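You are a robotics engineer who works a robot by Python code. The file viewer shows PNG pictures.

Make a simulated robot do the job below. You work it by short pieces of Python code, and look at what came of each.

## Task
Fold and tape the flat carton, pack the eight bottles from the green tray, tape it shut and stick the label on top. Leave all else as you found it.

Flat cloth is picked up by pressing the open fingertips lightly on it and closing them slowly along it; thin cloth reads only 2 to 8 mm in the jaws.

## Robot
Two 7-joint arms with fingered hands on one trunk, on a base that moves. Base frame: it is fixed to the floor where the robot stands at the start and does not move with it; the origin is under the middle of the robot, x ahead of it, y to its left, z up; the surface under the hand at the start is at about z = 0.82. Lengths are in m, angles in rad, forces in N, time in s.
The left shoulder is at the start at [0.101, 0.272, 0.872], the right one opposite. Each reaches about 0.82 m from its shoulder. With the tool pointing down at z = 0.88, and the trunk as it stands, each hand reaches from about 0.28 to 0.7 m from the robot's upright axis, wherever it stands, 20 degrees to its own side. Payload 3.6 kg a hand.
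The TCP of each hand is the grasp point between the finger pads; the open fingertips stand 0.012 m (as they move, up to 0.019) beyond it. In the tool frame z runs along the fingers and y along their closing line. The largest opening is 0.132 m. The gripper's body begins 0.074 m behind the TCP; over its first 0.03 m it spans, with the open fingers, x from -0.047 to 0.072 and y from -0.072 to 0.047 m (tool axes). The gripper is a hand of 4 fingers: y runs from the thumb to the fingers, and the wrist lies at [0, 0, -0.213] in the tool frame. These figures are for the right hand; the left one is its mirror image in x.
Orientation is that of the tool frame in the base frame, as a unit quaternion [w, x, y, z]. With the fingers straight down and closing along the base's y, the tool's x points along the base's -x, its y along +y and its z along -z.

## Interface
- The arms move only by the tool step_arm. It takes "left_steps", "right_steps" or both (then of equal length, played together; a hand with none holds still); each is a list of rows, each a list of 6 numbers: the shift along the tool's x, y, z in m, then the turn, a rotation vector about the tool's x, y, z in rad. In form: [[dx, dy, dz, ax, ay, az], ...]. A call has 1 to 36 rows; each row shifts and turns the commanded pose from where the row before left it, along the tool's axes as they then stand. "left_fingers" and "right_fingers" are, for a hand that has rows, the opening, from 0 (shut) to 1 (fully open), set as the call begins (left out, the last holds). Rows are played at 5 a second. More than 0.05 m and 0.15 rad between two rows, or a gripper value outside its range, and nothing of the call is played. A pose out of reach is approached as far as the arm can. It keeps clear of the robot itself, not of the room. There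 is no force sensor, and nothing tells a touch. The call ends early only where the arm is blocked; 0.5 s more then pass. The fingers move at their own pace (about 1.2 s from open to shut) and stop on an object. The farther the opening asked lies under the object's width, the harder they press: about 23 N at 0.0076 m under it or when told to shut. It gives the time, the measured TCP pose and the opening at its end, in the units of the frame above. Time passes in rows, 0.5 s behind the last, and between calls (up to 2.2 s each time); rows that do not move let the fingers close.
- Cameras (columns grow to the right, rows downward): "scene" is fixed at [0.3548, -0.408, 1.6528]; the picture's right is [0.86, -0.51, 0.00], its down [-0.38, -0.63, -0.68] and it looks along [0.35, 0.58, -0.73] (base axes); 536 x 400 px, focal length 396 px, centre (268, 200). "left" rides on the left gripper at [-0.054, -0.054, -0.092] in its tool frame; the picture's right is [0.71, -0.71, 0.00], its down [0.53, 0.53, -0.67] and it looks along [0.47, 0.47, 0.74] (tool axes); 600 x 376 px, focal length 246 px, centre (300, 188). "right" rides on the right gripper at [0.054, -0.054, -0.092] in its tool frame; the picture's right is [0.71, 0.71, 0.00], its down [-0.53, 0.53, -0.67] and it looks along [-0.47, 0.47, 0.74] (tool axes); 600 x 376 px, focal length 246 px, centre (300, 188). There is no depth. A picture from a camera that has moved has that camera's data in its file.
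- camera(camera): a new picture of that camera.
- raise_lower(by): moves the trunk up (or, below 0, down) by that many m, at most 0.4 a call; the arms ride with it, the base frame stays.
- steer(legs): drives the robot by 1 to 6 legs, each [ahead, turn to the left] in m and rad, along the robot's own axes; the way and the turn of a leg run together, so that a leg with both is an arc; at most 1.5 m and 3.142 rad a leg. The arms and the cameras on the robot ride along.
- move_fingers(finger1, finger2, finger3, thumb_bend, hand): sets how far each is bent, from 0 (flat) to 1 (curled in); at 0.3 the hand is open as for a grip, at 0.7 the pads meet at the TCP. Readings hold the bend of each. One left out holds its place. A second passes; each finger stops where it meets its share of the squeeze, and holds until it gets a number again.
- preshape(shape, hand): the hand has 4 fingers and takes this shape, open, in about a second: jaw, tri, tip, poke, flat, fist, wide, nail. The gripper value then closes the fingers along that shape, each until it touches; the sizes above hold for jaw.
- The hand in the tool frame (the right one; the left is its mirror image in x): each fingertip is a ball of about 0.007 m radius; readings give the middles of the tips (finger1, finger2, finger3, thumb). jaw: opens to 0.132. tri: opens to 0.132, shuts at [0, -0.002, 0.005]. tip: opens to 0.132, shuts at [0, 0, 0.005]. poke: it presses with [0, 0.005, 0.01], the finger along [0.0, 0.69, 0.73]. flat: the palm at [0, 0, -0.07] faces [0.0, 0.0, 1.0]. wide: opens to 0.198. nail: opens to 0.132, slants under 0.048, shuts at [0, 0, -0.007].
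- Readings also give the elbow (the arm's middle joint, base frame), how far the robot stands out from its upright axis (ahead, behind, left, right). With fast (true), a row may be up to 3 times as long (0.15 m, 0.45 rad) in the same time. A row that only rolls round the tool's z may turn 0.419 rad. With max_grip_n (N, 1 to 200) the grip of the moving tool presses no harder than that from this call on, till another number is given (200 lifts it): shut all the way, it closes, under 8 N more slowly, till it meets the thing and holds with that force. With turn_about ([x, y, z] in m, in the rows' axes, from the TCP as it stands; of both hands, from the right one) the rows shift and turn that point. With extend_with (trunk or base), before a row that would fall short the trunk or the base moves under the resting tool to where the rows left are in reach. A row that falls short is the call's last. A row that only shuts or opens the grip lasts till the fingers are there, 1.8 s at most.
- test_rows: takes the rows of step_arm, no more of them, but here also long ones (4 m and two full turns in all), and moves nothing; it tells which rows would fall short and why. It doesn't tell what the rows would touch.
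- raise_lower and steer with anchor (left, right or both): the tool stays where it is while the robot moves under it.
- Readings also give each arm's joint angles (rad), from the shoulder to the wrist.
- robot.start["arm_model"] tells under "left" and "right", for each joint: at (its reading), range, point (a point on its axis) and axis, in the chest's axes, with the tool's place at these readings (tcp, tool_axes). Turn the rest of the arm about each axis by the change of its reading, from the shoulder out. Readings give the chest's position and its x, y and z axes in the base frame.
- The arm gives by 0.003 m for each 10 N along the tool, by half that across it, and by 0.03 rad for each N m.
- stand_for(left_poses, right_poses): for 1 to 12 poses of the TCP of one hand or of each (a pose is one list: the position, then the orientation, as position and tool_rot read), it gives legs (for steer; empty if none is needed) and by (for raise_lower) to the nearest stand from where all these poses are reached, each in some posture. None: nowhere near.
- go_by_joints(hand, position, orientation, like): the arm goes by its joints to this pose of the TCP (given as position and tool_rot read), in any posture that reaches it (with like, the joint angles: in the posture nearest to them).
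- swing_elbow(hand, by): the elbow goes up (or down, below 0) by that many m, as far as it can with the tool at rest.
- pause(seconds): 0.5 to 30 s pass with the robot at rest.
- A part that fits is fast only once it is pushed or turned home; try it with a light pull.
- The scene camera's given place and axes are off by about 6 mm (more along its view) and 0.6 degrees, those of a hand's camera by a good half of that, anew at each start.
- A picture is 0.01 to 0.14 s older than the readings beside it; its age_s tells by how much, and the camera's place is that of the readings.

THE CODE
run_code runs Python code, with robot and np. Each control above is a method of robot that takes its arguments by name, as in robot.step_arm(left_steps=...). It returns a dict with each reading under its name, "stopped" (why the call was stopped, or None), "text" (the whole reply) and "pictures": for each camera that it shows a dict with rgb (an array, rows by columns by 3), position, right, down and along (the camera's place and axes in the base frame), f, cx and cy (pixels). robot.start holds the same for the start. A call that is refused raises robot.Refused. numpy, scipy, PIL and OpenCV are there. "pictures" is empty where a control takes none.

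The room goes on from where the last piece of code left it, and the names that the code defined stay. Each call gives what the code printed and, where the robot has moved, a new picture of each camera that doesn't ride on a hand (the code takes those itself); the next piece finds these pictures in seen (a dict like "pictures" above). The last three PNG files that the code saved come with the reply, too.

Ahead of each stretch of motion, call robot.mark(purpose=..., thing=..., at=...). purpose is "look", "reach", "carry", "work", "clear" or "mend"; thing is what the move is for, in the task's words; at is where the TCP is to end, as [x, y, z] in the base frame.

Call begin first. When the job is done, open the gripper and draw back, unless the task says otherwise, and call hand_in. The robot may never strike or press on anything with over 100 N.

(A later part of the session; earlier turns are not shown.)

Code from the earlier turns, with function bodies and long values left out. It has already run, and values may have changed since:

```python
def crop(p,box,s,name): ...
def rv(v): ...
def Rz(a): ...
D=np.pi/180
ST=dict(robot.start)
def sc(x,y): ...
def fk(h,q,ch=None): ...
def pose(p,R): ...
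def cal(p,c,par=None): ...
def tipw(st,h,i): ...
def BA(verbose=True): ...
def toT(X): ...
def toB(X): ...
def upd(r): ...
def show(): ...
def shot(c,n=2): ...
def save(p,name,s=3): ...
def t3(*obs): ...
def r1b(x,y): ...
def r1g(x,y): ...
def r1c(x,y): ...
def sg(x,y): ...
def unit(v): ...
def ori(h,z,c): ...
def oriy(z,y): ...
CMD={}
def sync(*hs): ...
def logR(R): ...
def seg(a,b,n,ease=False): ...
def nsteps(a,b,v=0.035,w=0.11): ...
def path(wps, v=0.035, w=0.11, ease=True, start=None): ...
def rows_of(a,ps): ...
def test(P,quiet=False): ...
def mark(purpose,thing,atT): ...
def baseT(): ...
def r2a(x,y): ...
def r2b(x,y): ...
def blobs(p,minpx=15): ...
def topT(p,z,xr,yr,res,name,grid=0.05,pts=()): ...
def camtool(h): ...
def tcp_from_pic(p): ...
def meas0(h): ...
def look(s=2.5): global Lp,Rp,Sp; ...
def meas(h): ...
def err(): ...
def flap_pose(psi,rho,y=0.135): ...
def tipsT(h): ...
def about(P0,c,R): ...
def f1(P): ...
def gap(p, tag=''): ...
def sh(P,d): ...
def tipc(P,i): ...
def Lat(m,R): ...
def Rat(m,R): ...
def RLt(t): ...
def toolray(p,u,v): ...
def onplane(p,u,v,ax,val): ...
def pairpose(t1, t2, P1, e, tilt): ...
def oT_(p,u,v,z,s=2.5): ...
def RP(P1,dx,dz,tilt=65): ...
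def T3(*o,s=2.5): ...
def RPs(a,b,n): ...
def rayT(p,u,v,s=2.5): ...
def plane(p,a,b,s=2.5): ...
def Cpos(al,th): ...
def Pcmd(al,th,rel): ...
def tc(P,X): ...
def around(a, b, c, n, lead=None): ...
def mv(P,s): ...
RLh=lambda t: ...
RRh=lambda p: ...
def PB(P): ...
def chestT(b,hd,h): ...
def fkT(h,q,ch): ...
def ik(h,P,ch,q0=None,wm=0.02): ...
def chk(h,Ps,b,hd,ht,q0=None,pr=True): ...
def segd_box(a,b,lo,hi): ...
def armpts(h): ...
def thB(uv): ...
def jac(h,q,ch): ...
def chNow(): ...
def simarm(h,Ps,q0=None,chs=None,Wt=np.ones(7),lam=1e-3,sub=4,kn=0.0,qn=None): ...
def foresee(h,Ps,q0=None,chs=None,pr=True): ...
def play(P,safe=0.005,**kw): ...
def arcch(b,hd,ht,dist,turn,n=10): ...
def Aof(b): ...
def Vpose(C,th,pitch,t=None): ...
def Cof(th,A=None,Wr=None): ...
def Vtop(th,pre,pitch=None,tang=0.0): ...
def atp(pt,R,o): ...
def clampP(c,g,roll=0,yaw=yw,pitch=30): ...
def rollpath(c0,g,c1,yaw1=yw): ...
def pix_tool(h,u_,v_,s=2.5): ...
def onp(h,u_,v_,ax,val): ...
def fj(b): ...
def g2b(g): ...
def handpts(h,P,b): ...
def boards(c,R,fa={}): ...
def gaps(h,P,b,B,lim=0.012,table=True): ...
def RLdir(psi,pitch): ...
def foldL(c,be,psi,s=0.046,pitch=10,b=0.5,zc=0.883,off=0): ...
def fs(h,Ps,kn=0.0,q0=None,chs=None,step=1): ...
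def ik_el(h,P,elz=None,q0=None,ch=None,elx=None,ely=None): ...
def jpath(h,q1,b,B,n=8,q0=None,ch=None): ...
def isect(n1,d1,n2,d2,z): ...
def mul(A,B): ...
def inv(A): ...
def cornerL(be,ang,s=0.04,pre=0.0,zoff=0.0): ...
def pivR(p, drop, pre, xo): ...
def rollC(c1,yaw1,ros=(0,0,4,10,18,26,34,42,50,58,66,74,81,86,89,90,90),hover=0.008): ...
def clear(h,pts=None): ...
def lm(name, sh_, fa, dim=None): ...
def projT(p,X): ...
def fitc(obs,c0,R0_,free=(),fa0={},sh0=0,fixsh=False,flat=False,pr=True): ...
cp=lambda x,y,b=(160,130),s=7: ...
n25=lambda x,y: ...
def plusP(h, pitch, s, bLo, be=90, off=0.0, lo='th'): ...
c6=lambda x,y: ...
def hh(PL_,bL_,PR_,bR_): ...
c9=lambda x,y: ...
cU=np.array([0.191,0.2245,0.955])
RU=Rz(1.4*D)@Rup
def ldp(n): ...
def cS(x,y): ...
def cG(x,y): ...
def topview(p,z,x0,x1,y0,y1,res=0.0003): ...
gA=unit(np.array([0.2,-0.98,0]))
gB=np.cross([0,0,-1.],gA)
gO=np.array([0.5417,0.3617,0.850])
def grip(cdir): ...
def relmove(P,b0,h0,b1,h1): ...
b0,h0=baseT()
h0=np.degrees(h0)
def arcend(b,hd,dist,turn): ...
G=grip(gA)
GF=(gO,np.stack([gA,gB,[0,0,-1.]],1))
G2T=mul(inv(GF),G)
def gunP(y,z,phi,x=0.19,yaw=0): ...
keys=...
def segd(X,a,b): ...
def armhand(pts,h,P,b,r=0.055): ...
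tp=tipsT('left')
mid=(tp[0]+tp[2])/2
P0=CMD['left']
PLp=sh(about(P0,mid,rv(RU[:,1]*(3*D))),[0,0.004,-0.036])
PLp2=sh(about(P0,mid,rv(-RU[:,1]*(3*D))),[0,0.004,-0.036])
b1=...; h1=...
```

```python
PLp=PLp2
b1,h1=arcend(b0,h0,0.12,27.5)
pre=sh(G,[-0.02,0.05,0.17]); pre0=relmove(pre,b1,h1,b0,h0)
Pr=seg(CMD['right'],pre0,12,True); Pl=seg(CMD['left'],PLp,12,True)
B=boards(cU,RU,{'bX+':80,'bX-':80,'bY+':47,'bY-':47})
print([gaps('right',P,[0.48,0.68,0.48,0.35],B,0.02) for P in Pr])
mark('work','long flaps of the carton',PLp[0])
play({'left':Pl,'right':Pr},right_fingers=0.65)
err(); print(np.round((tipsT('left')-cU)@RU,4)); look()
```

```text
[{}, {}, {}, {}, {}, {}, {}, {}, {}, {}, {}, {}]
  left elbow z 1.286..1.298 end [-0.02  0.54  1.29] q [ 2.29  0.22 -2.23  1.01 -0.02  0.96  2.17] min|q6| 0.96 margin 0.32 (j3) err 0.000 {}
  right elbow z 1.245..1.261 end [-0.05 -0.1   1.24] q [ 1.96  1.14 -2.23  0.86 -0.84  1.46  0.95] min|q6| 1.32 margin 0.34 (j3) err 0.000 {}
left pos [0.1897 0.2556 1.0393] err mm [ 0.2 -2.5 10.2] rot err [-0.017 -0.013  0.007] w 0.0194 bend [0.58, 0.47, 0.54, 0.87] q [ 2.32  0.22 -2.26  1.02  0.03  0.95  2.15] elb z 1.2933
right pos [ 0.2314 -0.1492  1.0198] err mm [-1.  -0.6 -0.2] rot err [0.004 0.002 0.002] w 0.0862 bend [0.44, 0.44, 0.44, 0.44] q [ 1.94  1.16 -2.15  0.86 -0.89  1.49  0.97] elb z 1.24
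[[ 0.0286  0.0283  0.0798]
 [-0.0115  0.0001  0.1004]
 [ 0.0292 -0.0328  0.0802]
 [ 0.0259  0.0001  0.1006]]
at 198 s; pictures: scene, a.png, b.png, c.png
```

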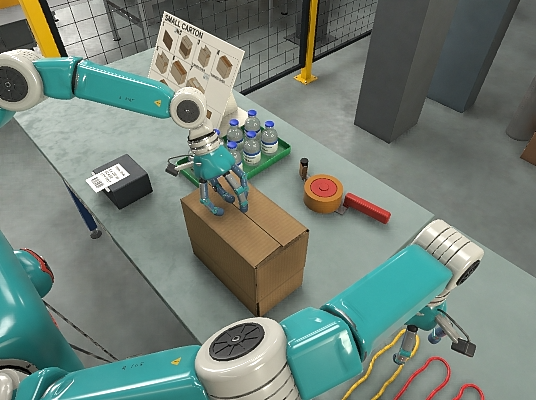

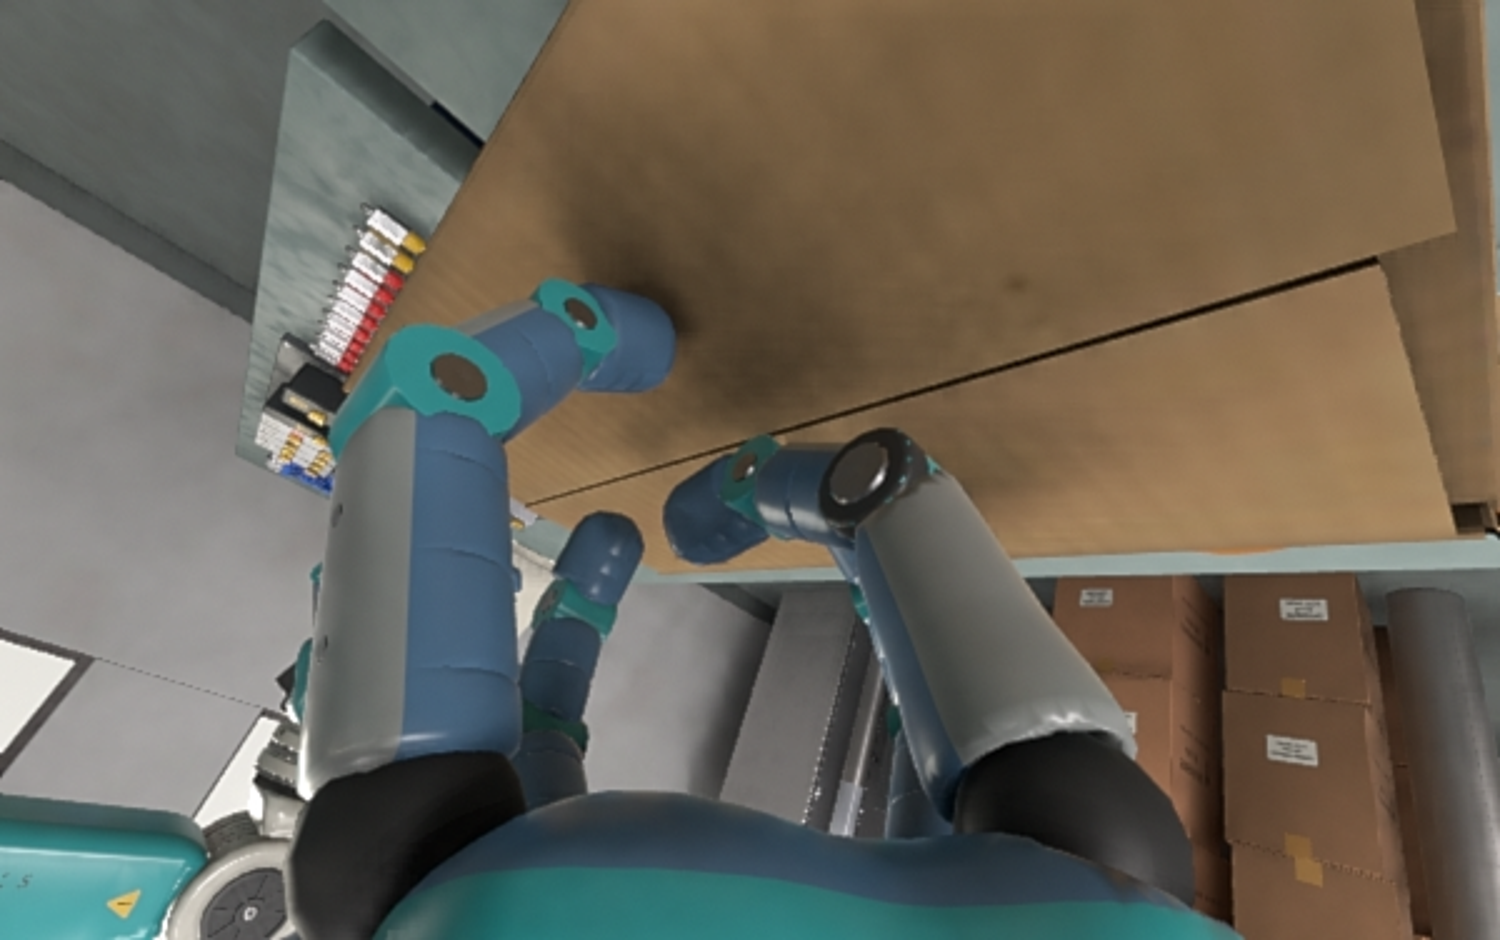

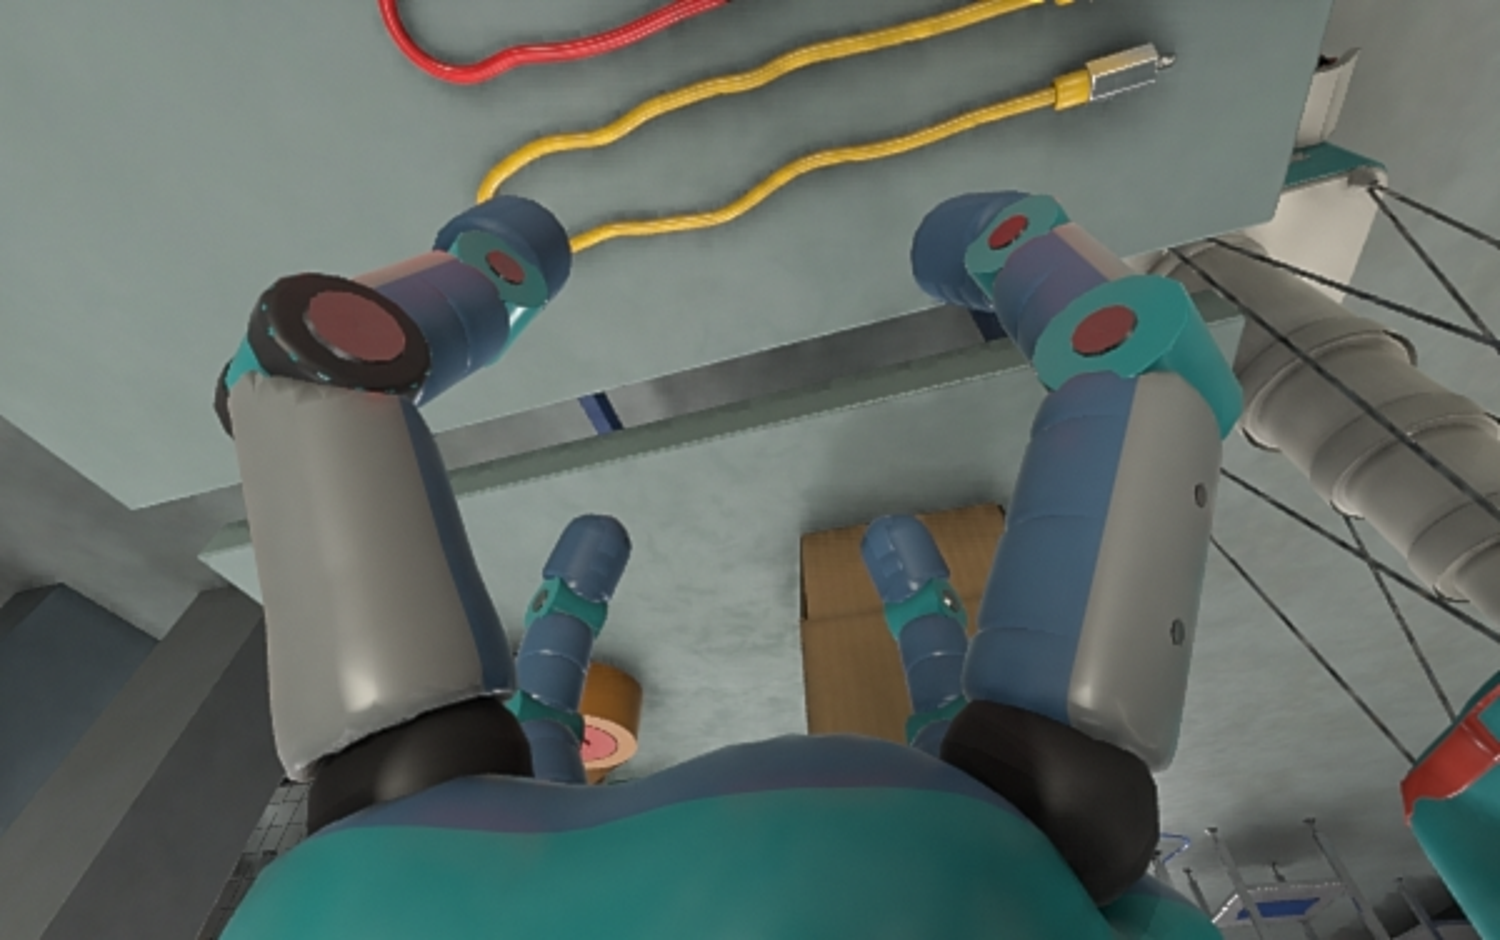

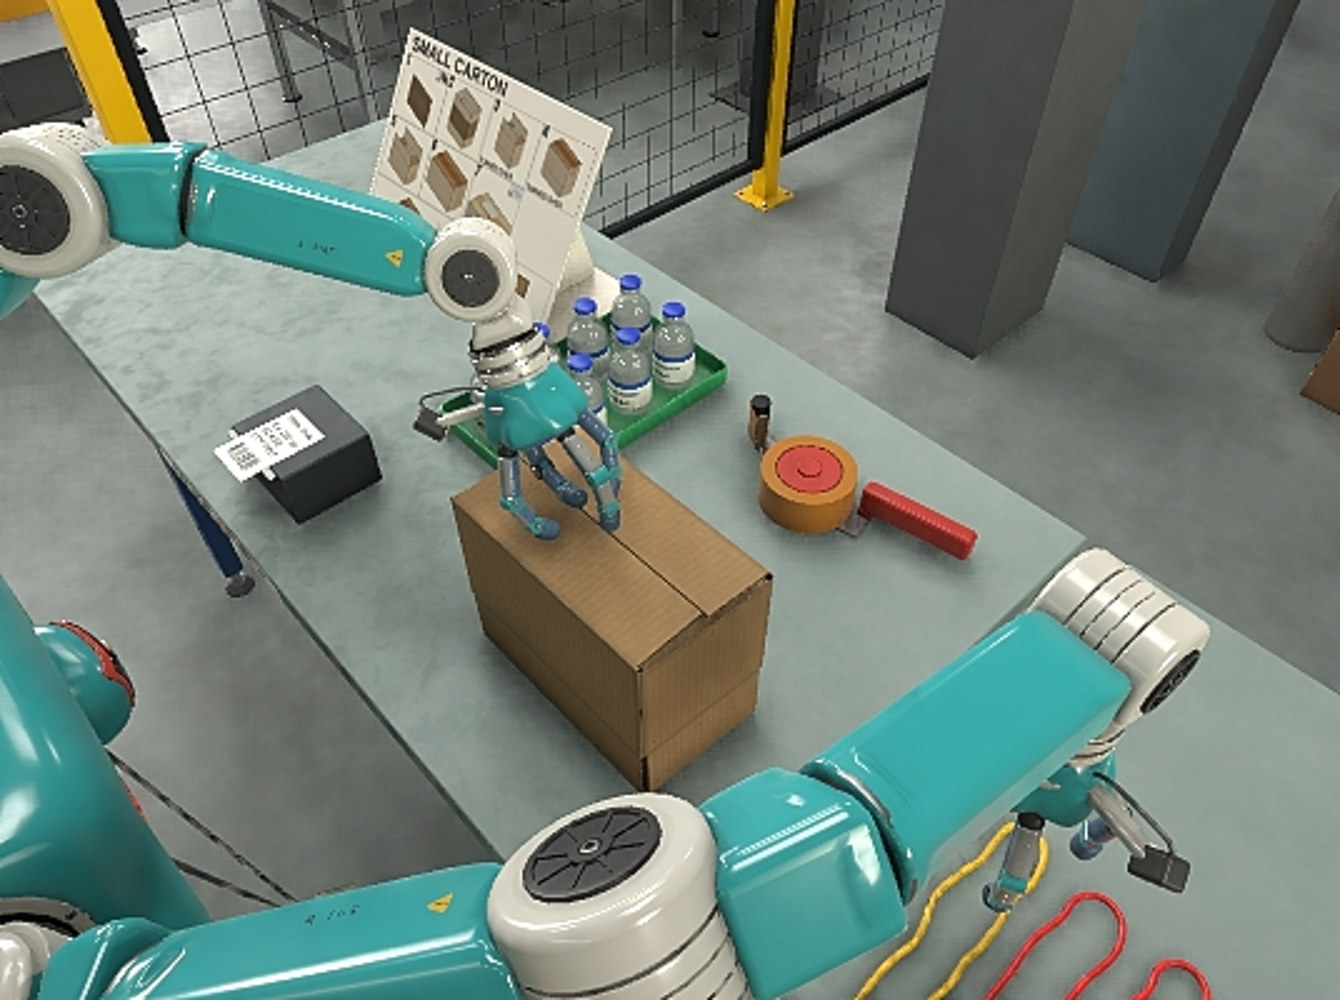

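```python
crop(Sp,(170,170,320,320),8,'a.png'); crop(Lp,(480,0,600,230),5,'b.png'); crop(Lp,(120,160,300,260),7,'c.png')
```

```text
at 198 s; pictures: a.png, b.png, c.png
```

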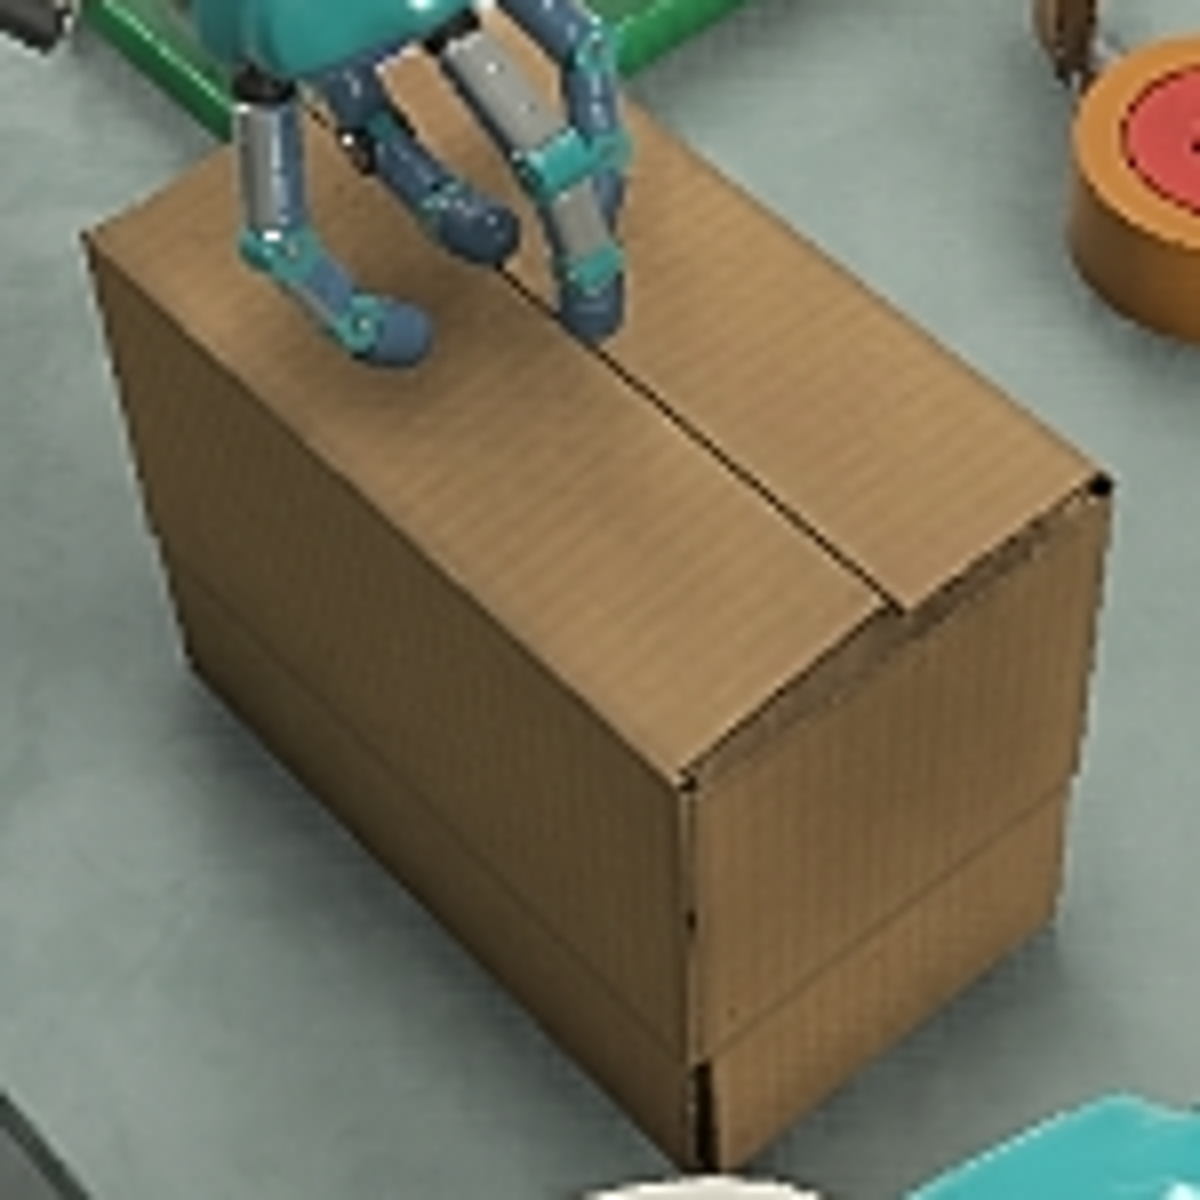

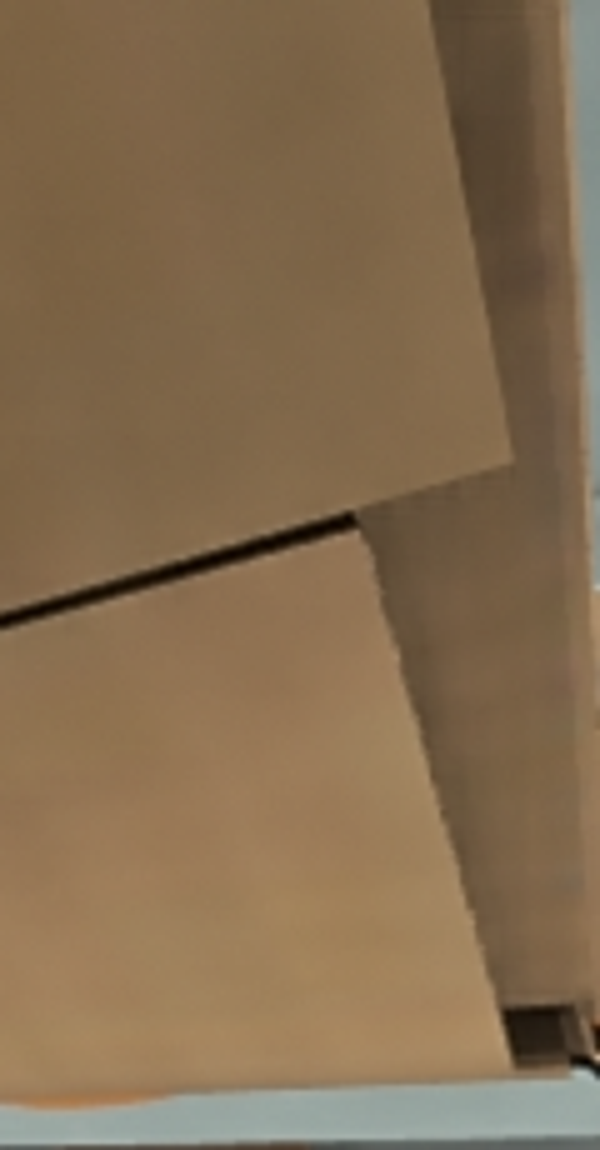

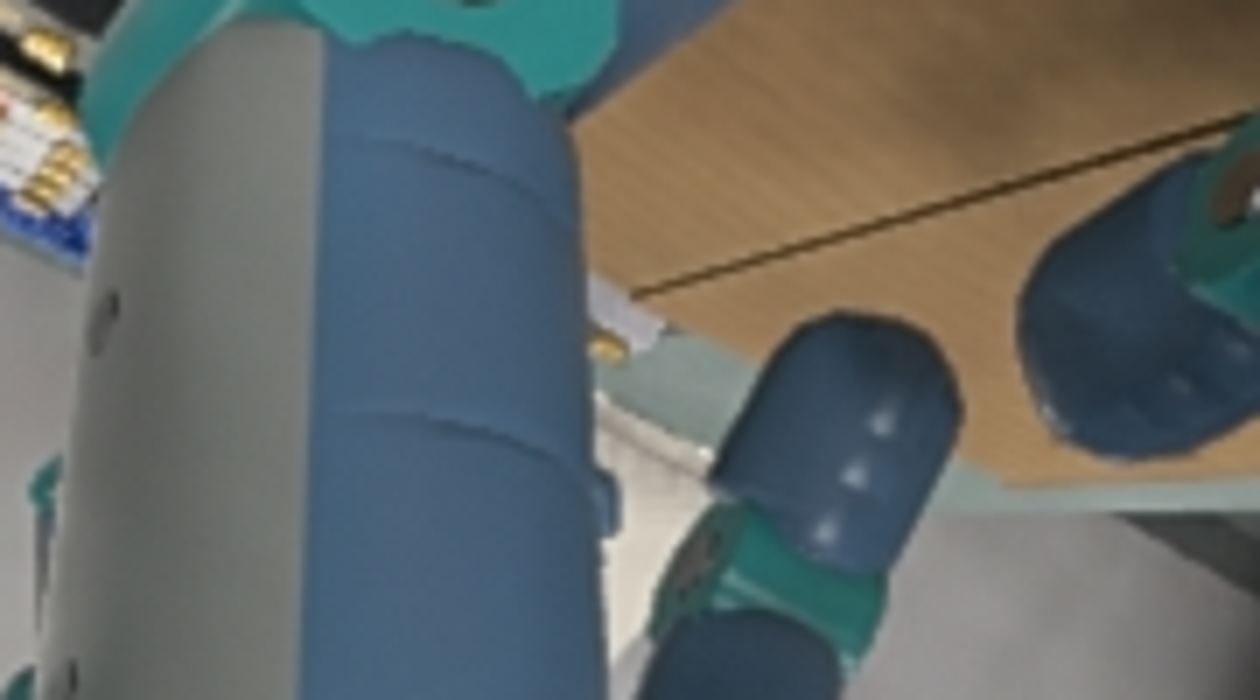

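```python
cs=lambda x,y:cp(x,y,(170,170),8); cl=lambda x,y:cp(x,y,(480,0),5); cl2=lambda x,y:cp(x,y,(120,160),7)
obs=[(Sp,('c',1,1,1),cs(82,235)),(Sp,('c',1,-1,1),cs(686,788)),(Sp,('c',1,-1,-1),cs(1112,484)),(Sp,('c',-1,-1,1),cs(695,1065)),(Sp,('c',-1,-1,-1),cs(1072,785)),
(Sp,('L',1,-1,1),cs(884,598)),(Sp,('L',1,-1,-1),cs(906,608)),(Lp,('L',1,1,1),cl(512,462)),(Lp,('L',1,1,-1),cl(362,528)),(Lp,('c',1,1,-1),cl(590,1072)),(Lp,('L',1,-1,1),cl2(634,296)),(Lp,('c',1,-1,-1),cl2(1000,489))]
c_,R_,s_,fa_=fitc(obs,cU,RU,('bY+','bY-'),{'bY+':85,'bY-':85},flat=True)
print(oT_(Lp,*cl(512,462),1.029,1),oT_(Lp,*cl(362,528),1.029,1),oT_(Lp,*cl(430,0),1.026,1),oT_(Lp,*cl(512,1070),1.023,1),oT_(Lp,*cl2(634,296),1.029,1))
print(T3((Lp,*cl2(634,296)),(Sp,*cs(884,598)),s=1))
```

```text
c [0.1948 0.2223 0.9601] X [0.003 1.    0.   ] Z [0. 0. 1.] yaw -0.2 shear 2.1 {'bY+': 84.7, 'bY-': 89.4} 
res [[-0.1, -1.5], [0.7, 1.9], [1.6, 1.4], [0.6, 1.4], [1.8, -0.5], [0.1, 1.8], [1.8, 1.8], [0.4, -0.2], [0.2, 0.2], [0.8, 0.1], [-3.6, 0.5], [-1.3, 0.1]]
[0.1951 0.3452 1.029 ] [0.1966 0.3399 1.029 ] [0.1725 0.3452 1.026 ] [0.2674 0.3402 1.023 ] [0.1962 0.11   1.029 ]
(array([0.1959, 0.11  , 1.0289]), [[-0.2, -0.3], [0.1, -0.1]])
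at 198 s; pictures: none, as the robot has not moved
```

```python
mark('reach','tape gun',pre[0])
CL_before=CMD['left']; mL=meas('left')
r=upd(robot.steer(legs=[[0.12,27.5*D]],anchor='left')); print(r['stopped'])
sync('right'); show(); err(); print(np.round((meas('left')[0]-mL[0])*1000,1)); look()
```

```text
None
left T [0.1897 0.2556 1.0391] z [ 0.0236 -0.4532 -0.8911] x [0.9995 0.0279 0.0123] q [ 2.32  0.22 -2.26  1.02  0.03  0.95  2.15] w 0.0195 elbow [-0.0305  0.533   1.2933]
right T [ 0.2313 -0.1493  1.0201] z [-0.0007  0.0044 -1.    ] x [-0.8736 -0.4867 -0.0015] q [ 1.94  1.16 -2.15  0.86 -0.89  1.49  0.97] w 0.0862 elbow [-0.0543 -0.0992  1.24  ]
stopped None t 198.6 base [-0.3243  0.3671  0.    ] 0.31752213872112217 chest [-0.3136  0.3649  1.0967] [ 0.978  0.202 -0.049] [0.62, 0.254, 0.348, 0.619] [-0.375, 0.301]
left pos [0.1897 0.2556 1.0391] err mm [ 0.2 -2.5 10.1] rot err [-0.017 -0.013  0.007] w 0.0195 bend [0.58, 0.47, 0.54, 0.87] q [ 2.32  0.22 -2.26  1.02  0.03  0.95  2.15] elb z 1.2933
right pos [ 0.2313 -0.1493  1.0201] err mm [0. 0. 0.] rot err [0. 0. 0.] w 0.0862 bend [0.44, 0.44, 0.44, 0.44] q [ 1.94  1.16 -2.15  0.86 -0.89  1.49  0.97] elb z 1.24
[ 0.   0.  -0.2]
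at 199 s; pictures: scene, a.png, b.png, c.png
```

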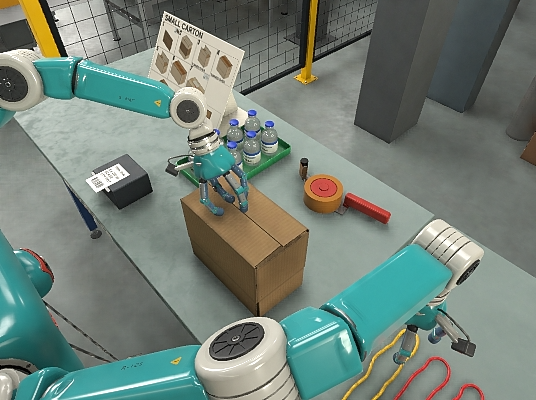

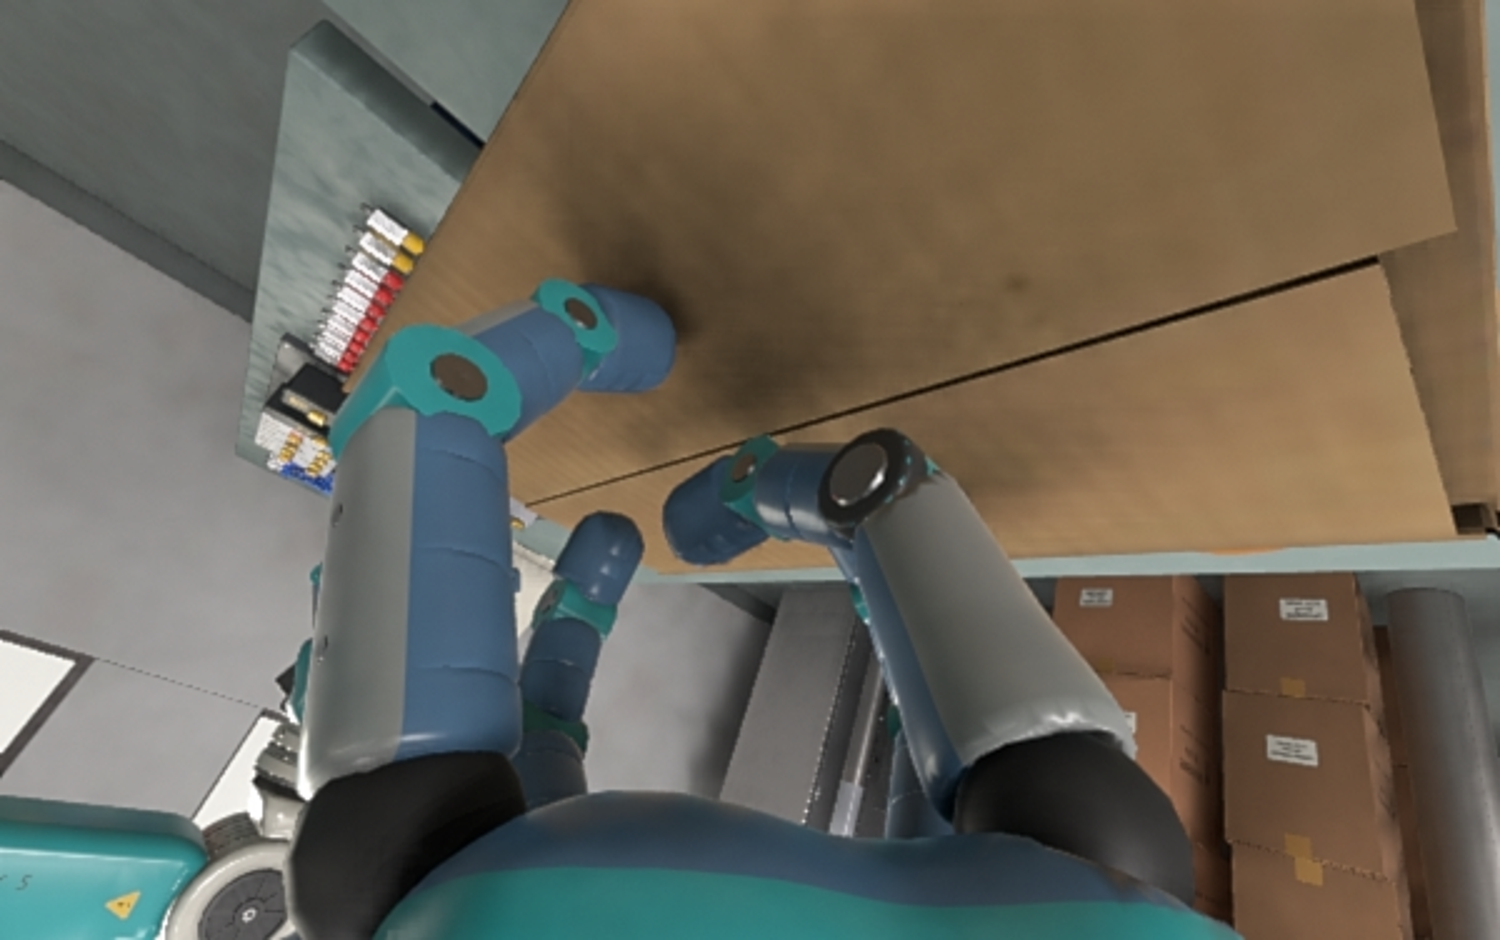

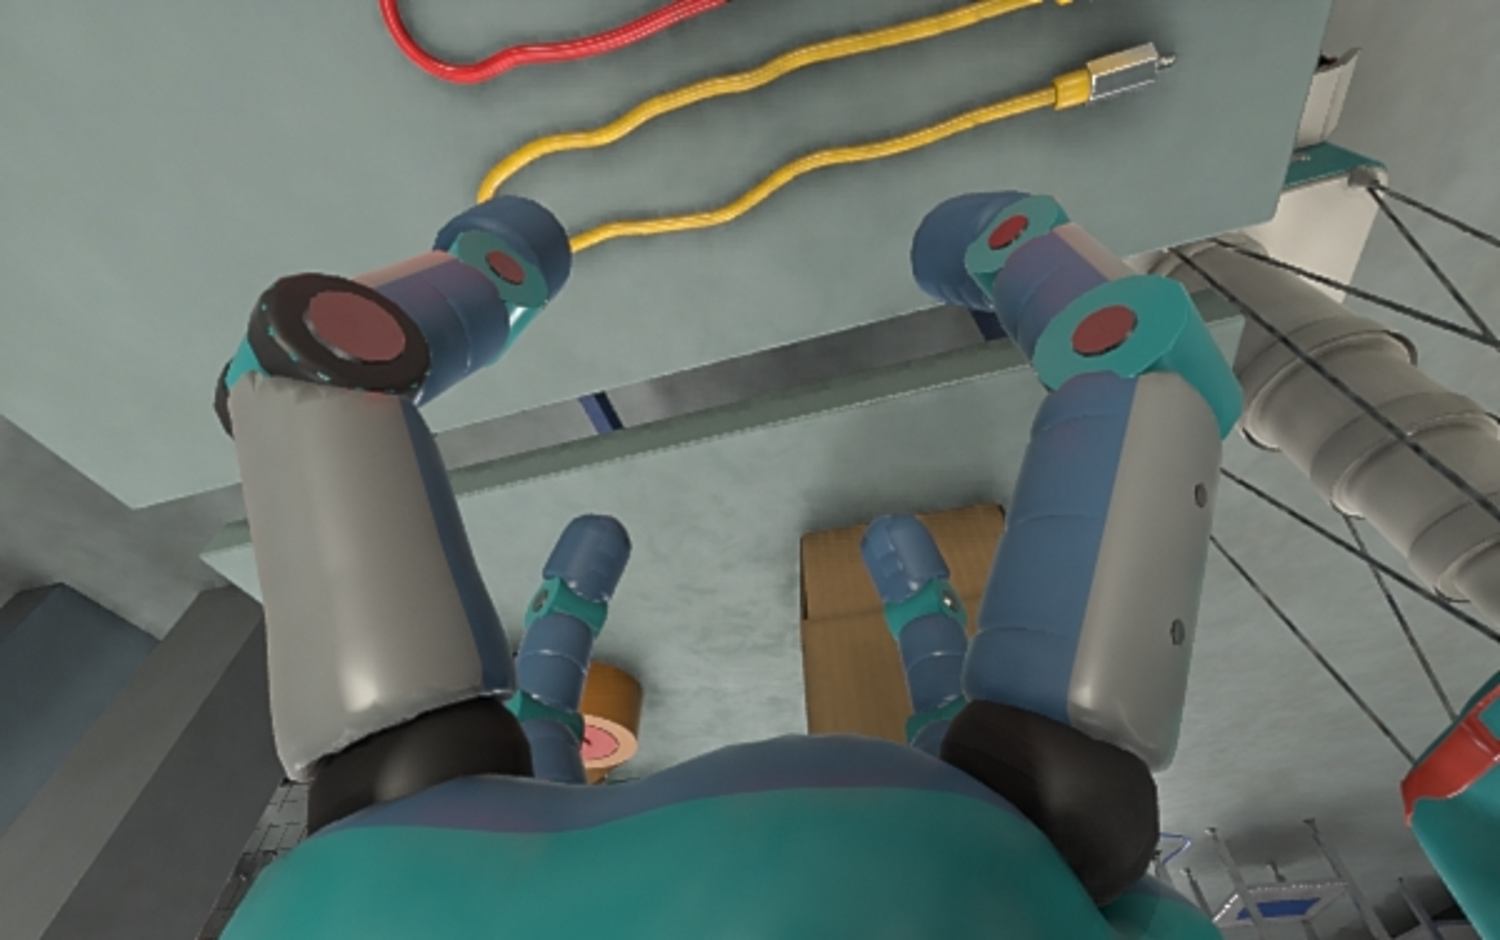

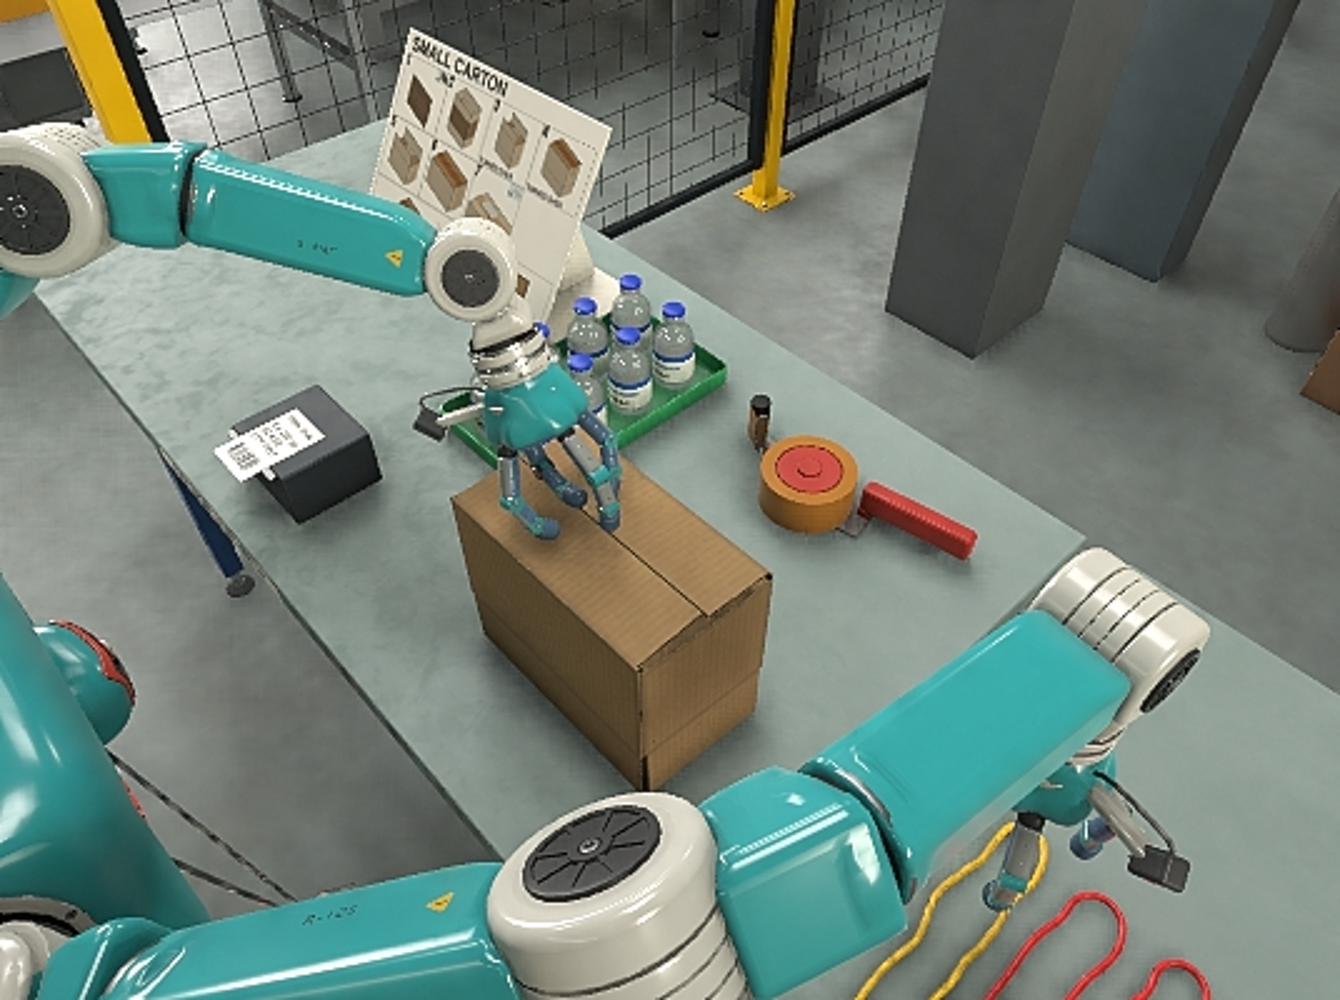

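```python
print(r['text'])
```

```text
time_s: 198.6
left_position: [0.5885, 0.1169, 1.0384]
left_tool_rot: [0.231, 0.966, 0.11, 0.033]
left_grip_width: 0.0195
left_shape: fingers
left_bend: [0.58, 0.47, 0.54, 0.87]
left_fingertips: [[-0.0278, 0.0003, 0.0048], [0.0005, 0.0453, 0.005], [0.0333, -0.0002, 0.0049], [0.0006, 0.0121, -0.0122]]
left_joint angles: [2.323, 0.222, -2.262, 1.019, 0.033, 0.948, 2.147]
left_elbow: [0.3159, 0.3444, 1.2933]
right_position: [0.7108, -0.2718, 1.0189]
right_tool_rot: [0.0, -0.348, 0.937, 0.002]
right_grip_width: 0.0862
right_shape: jaw
right_bend: [0.44, 0.44, 0.44, 0.44]
right_fingertips: [[0.0502, 0.0009, 0.0052], [-0.0005, 0.0501, 0.0042], [-0.0493, 0.0006, 0.0058], [0.0004, -0.0503, 0.0061]]
right_joint angles: [1.939, 1.157, -2.15, 0.857, -0.89, 1.491, 0.969]
right_elbow: [0.4198, -0.2797, 1.24]
trunk travel left (down, up): [-0.375, 0.301]
robot x, y, heading: [0.0615, 0.1228, 0.208]
stands out: [0.62, 0.254, 0.348, 0.619]
chest position: [0.0724, 0.1228, 1.0967]
chest axes: [[0.9781, 0.2024, -0.0489], [-0.2026, 0.9793, 0.0005], [0.048, 0.0094, 0.9988]]
cut short: leg 1
at 199 s; pictures: none, as the robot has not moved
```

```python
PLe=sh(PLp,[0,-0.002,0.022])
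play({'left':seg(CMD['left'],PLe,3,True)}); err()
if np.linalg.norm(meas('left')[0]-CMD['left'][0])<0.006:
    mL=meas('left')
    r=upd(robot.steer(legs=[[0.12,27.5*D]],anchor='left')); print(r['stopped'], r['text'][-100:])
    sync('right'); show(); err(); print(np.round((meas('left')[0]-mL[0])*1000,1))
look()
```

```text
left elbow z 1.287..1.290 end [-0.03  0.53  1.29] q [ 2.32  0.21 -2.25  0.95  0.02  1.02  2.17] min|q6| 0.98 margin 0.30 (j3) err 0.000 {}
left pos [0.1898 0.2548 1.062 ] err mm [ 0.3 -1.3 11. ] rot err [-0.018 -0.014  0.006] w 0.018 bend [0.58, 0.47, 0.55, 0.87] q [ 2.33  0.24 -2.22  0.98 -0.02  1.    2.19] elb z 1.2958
right pos [ 0.232  -0.1492  1.0199] err mm [ 0.6  0.  -0.1] rot err [-0.001  0.002 -0.   ] w 0.0862 bend [0.44, 0.44, 0.44, 0.44] q [ 1.94  1.16 -2.15  0.86 -0.89  1.49  0.97] elb z 1.2394
at 200 s; pictures: scene, a.png, b.png, c.png
```

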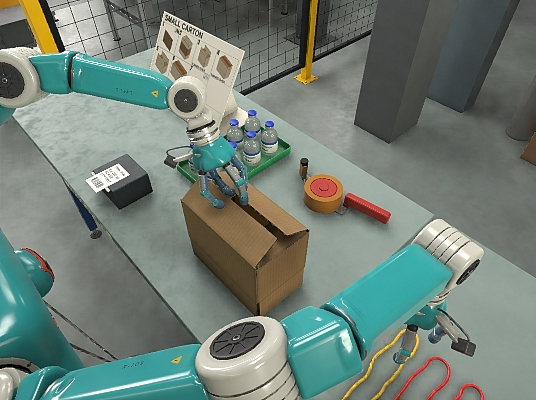

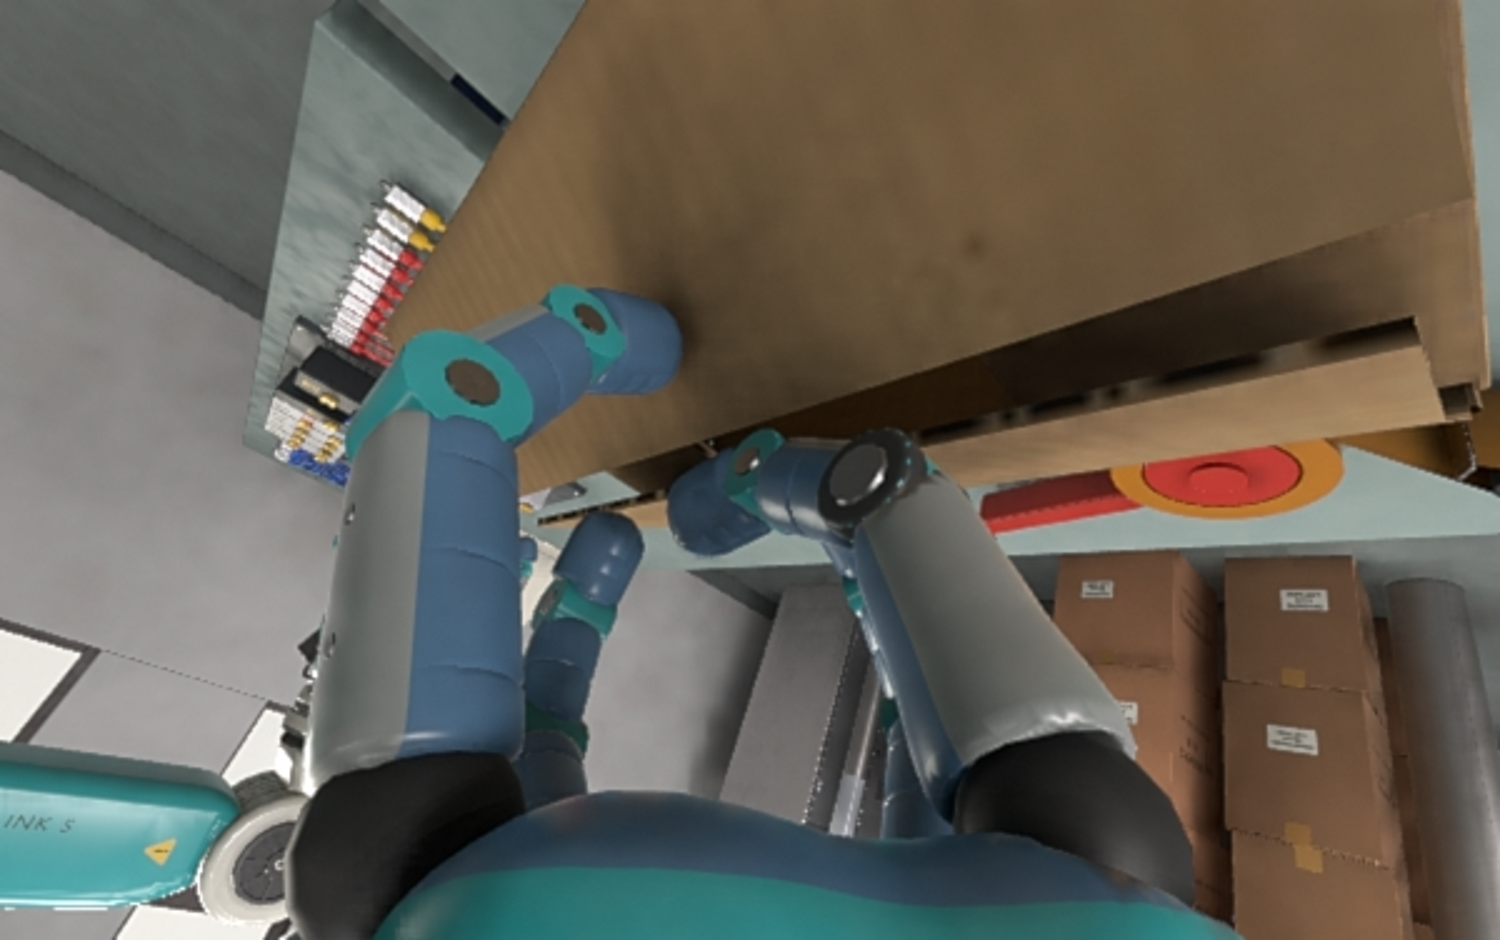

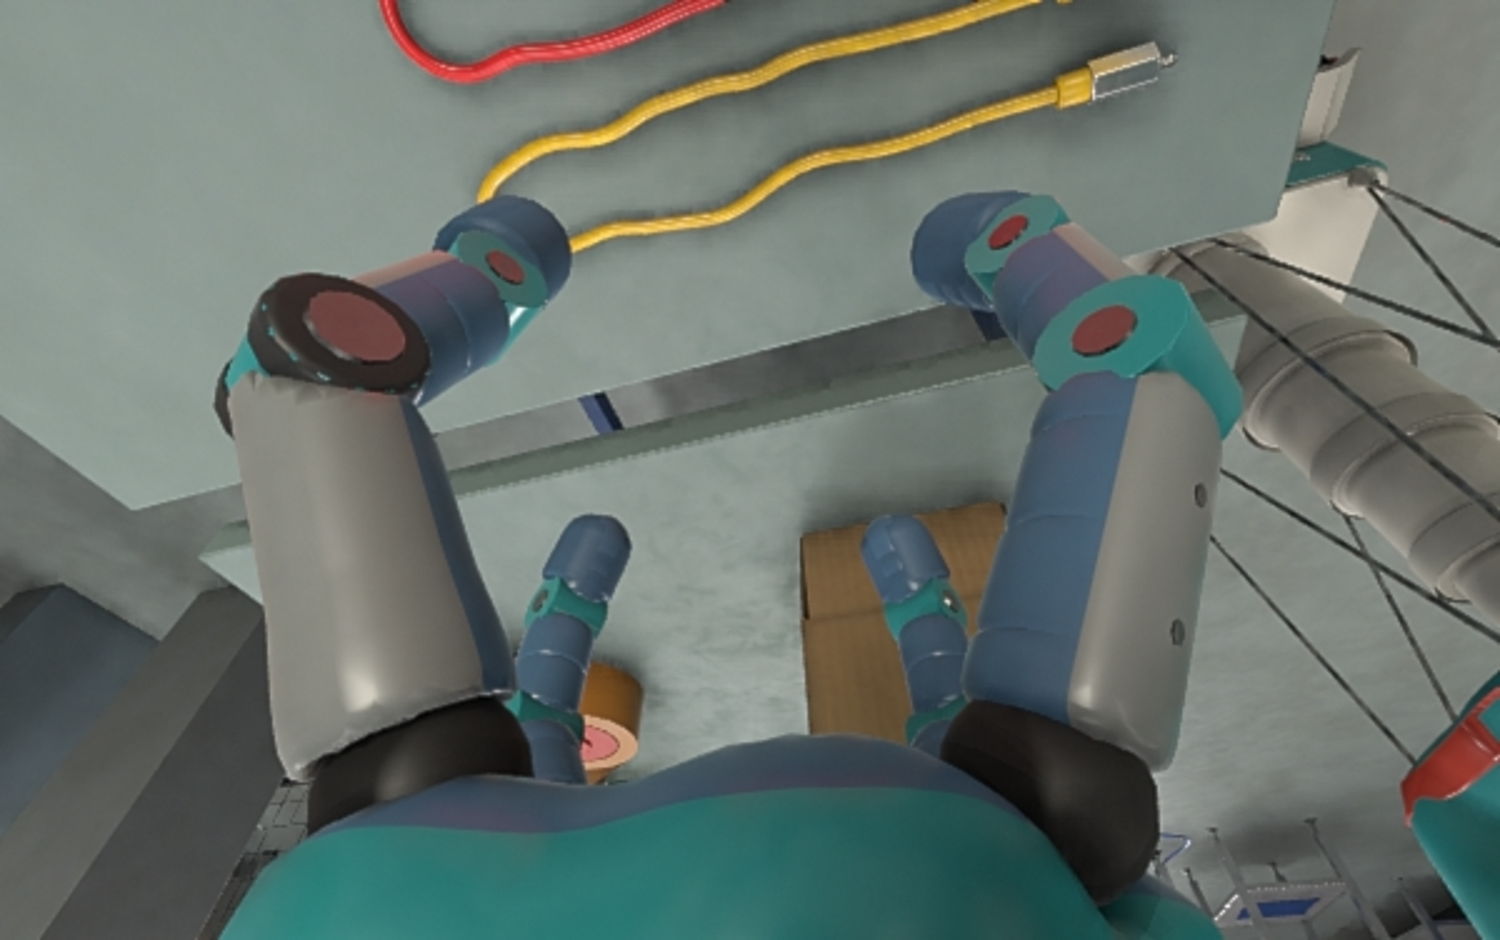

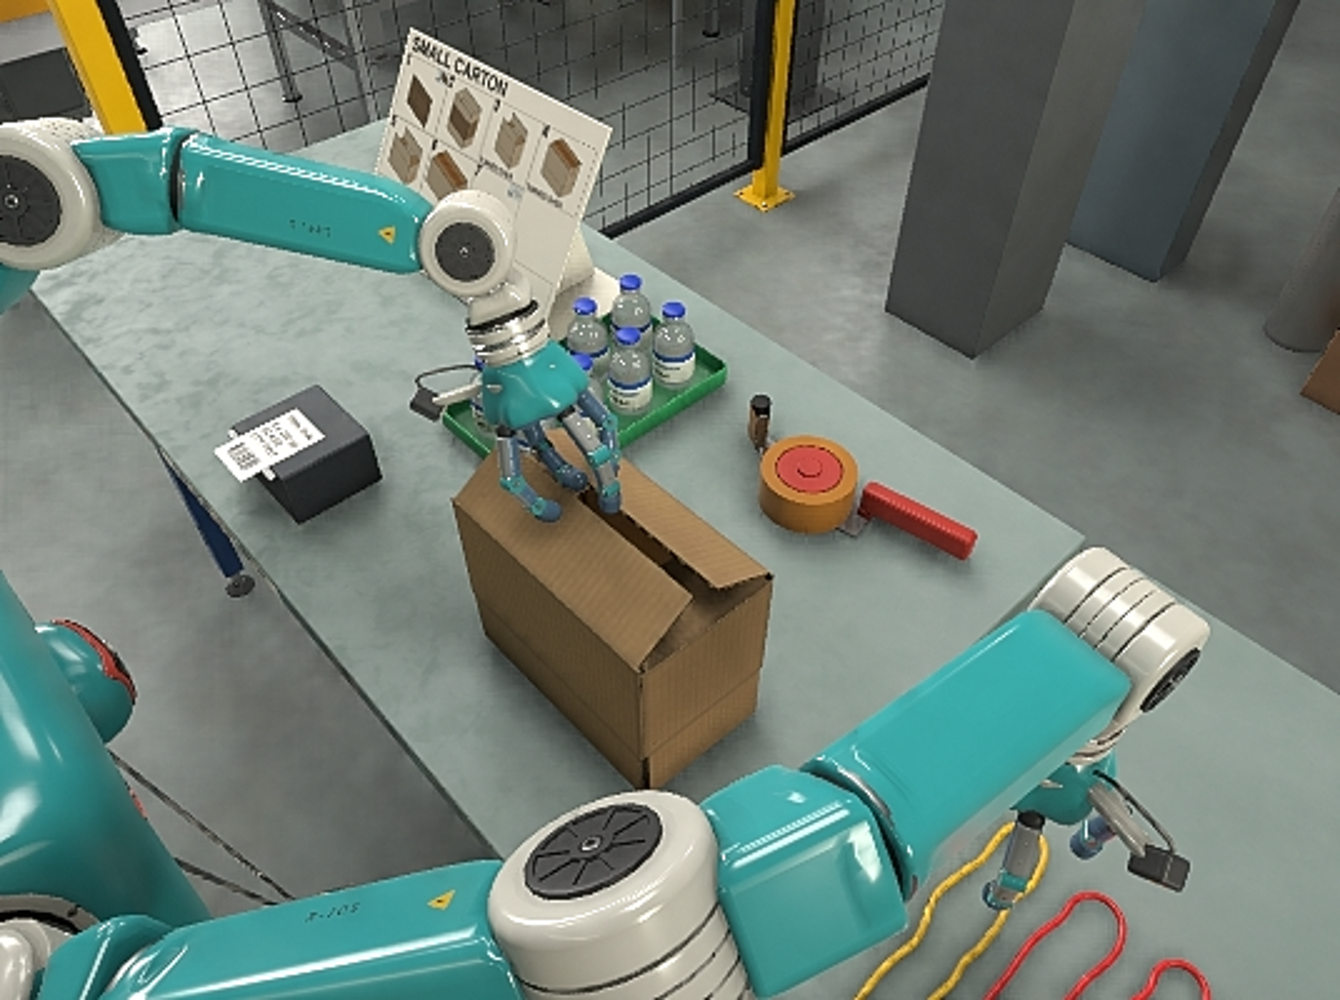

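```python
mL=meas('left')
r=upd(robot.steer(legs=[[0.12,27.5*D]],anchor='left')); print(r['stopped'], r['text'][-100:])
sync(); show(); err(); print(np.round((meas('left')[0]-mL[0])*1000,1))
look()
```

```text
None : [[0.9741, 0.2206, -0.0499], [-0.2208, 0.9753, -0.0002], [0.0486, 0.0112, 0.9988]]
cut short: leg 1
left T [0.19   0.2551 1.0617] z [ 0.0217 -0.4524 -0.8916] x [0.9995 0.0287 0.0097] q [ 2.34  0.22 -2.21  0.97 -0.02  1.02  2.19] w 0.0144 elbow [-0.0334  0.5367  1.3018]
right T [ 0.247  -0.1384  1.0191] z [-0.0028  0.0037 -1.    ] x [-0.8649 -0.502   0.0006] q [ 1.94  1.16 -2.15  0.86 -0.89  1.49  0.97] w 0.0862 elbow [-0.0376 -0.0966  1.2429]
stopped None t 201.3 base [-0.3187  0.3673  0.    ] 1.1196630519042754 chest [-0.3067  0.3642  1.0982] [ 0.974  0.221 -0.05 ] [0.622, 0.25, 0.349, 0.616] [-0.375, 0.3]
left pos [0.19   0.2551 1.0617] err mm [0. 0. 0.] rot err [0. 0. 0.] w 0.0144 bend [0.61, 0.47, 0.59, 0.87] q [ 2.34  0.22 -2.21  0.97 -0.02  1.02  2.19] elb z 1.3018
right pos [ 0.247  -0.1384  1.0191] err mm [0. 0. 0.] rot err [0. 0. 0.] w 0.0862 bend [0.44, 0.44, 0.44, 0.44] q [ 1.94  1.16 -2.15  0.86 -0.89  1.49  0.97] elb z 1.2429
[ 0.1  0.4 -0.3]
at 201 s; pictures: scene, a.png, b.png, c.png
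```

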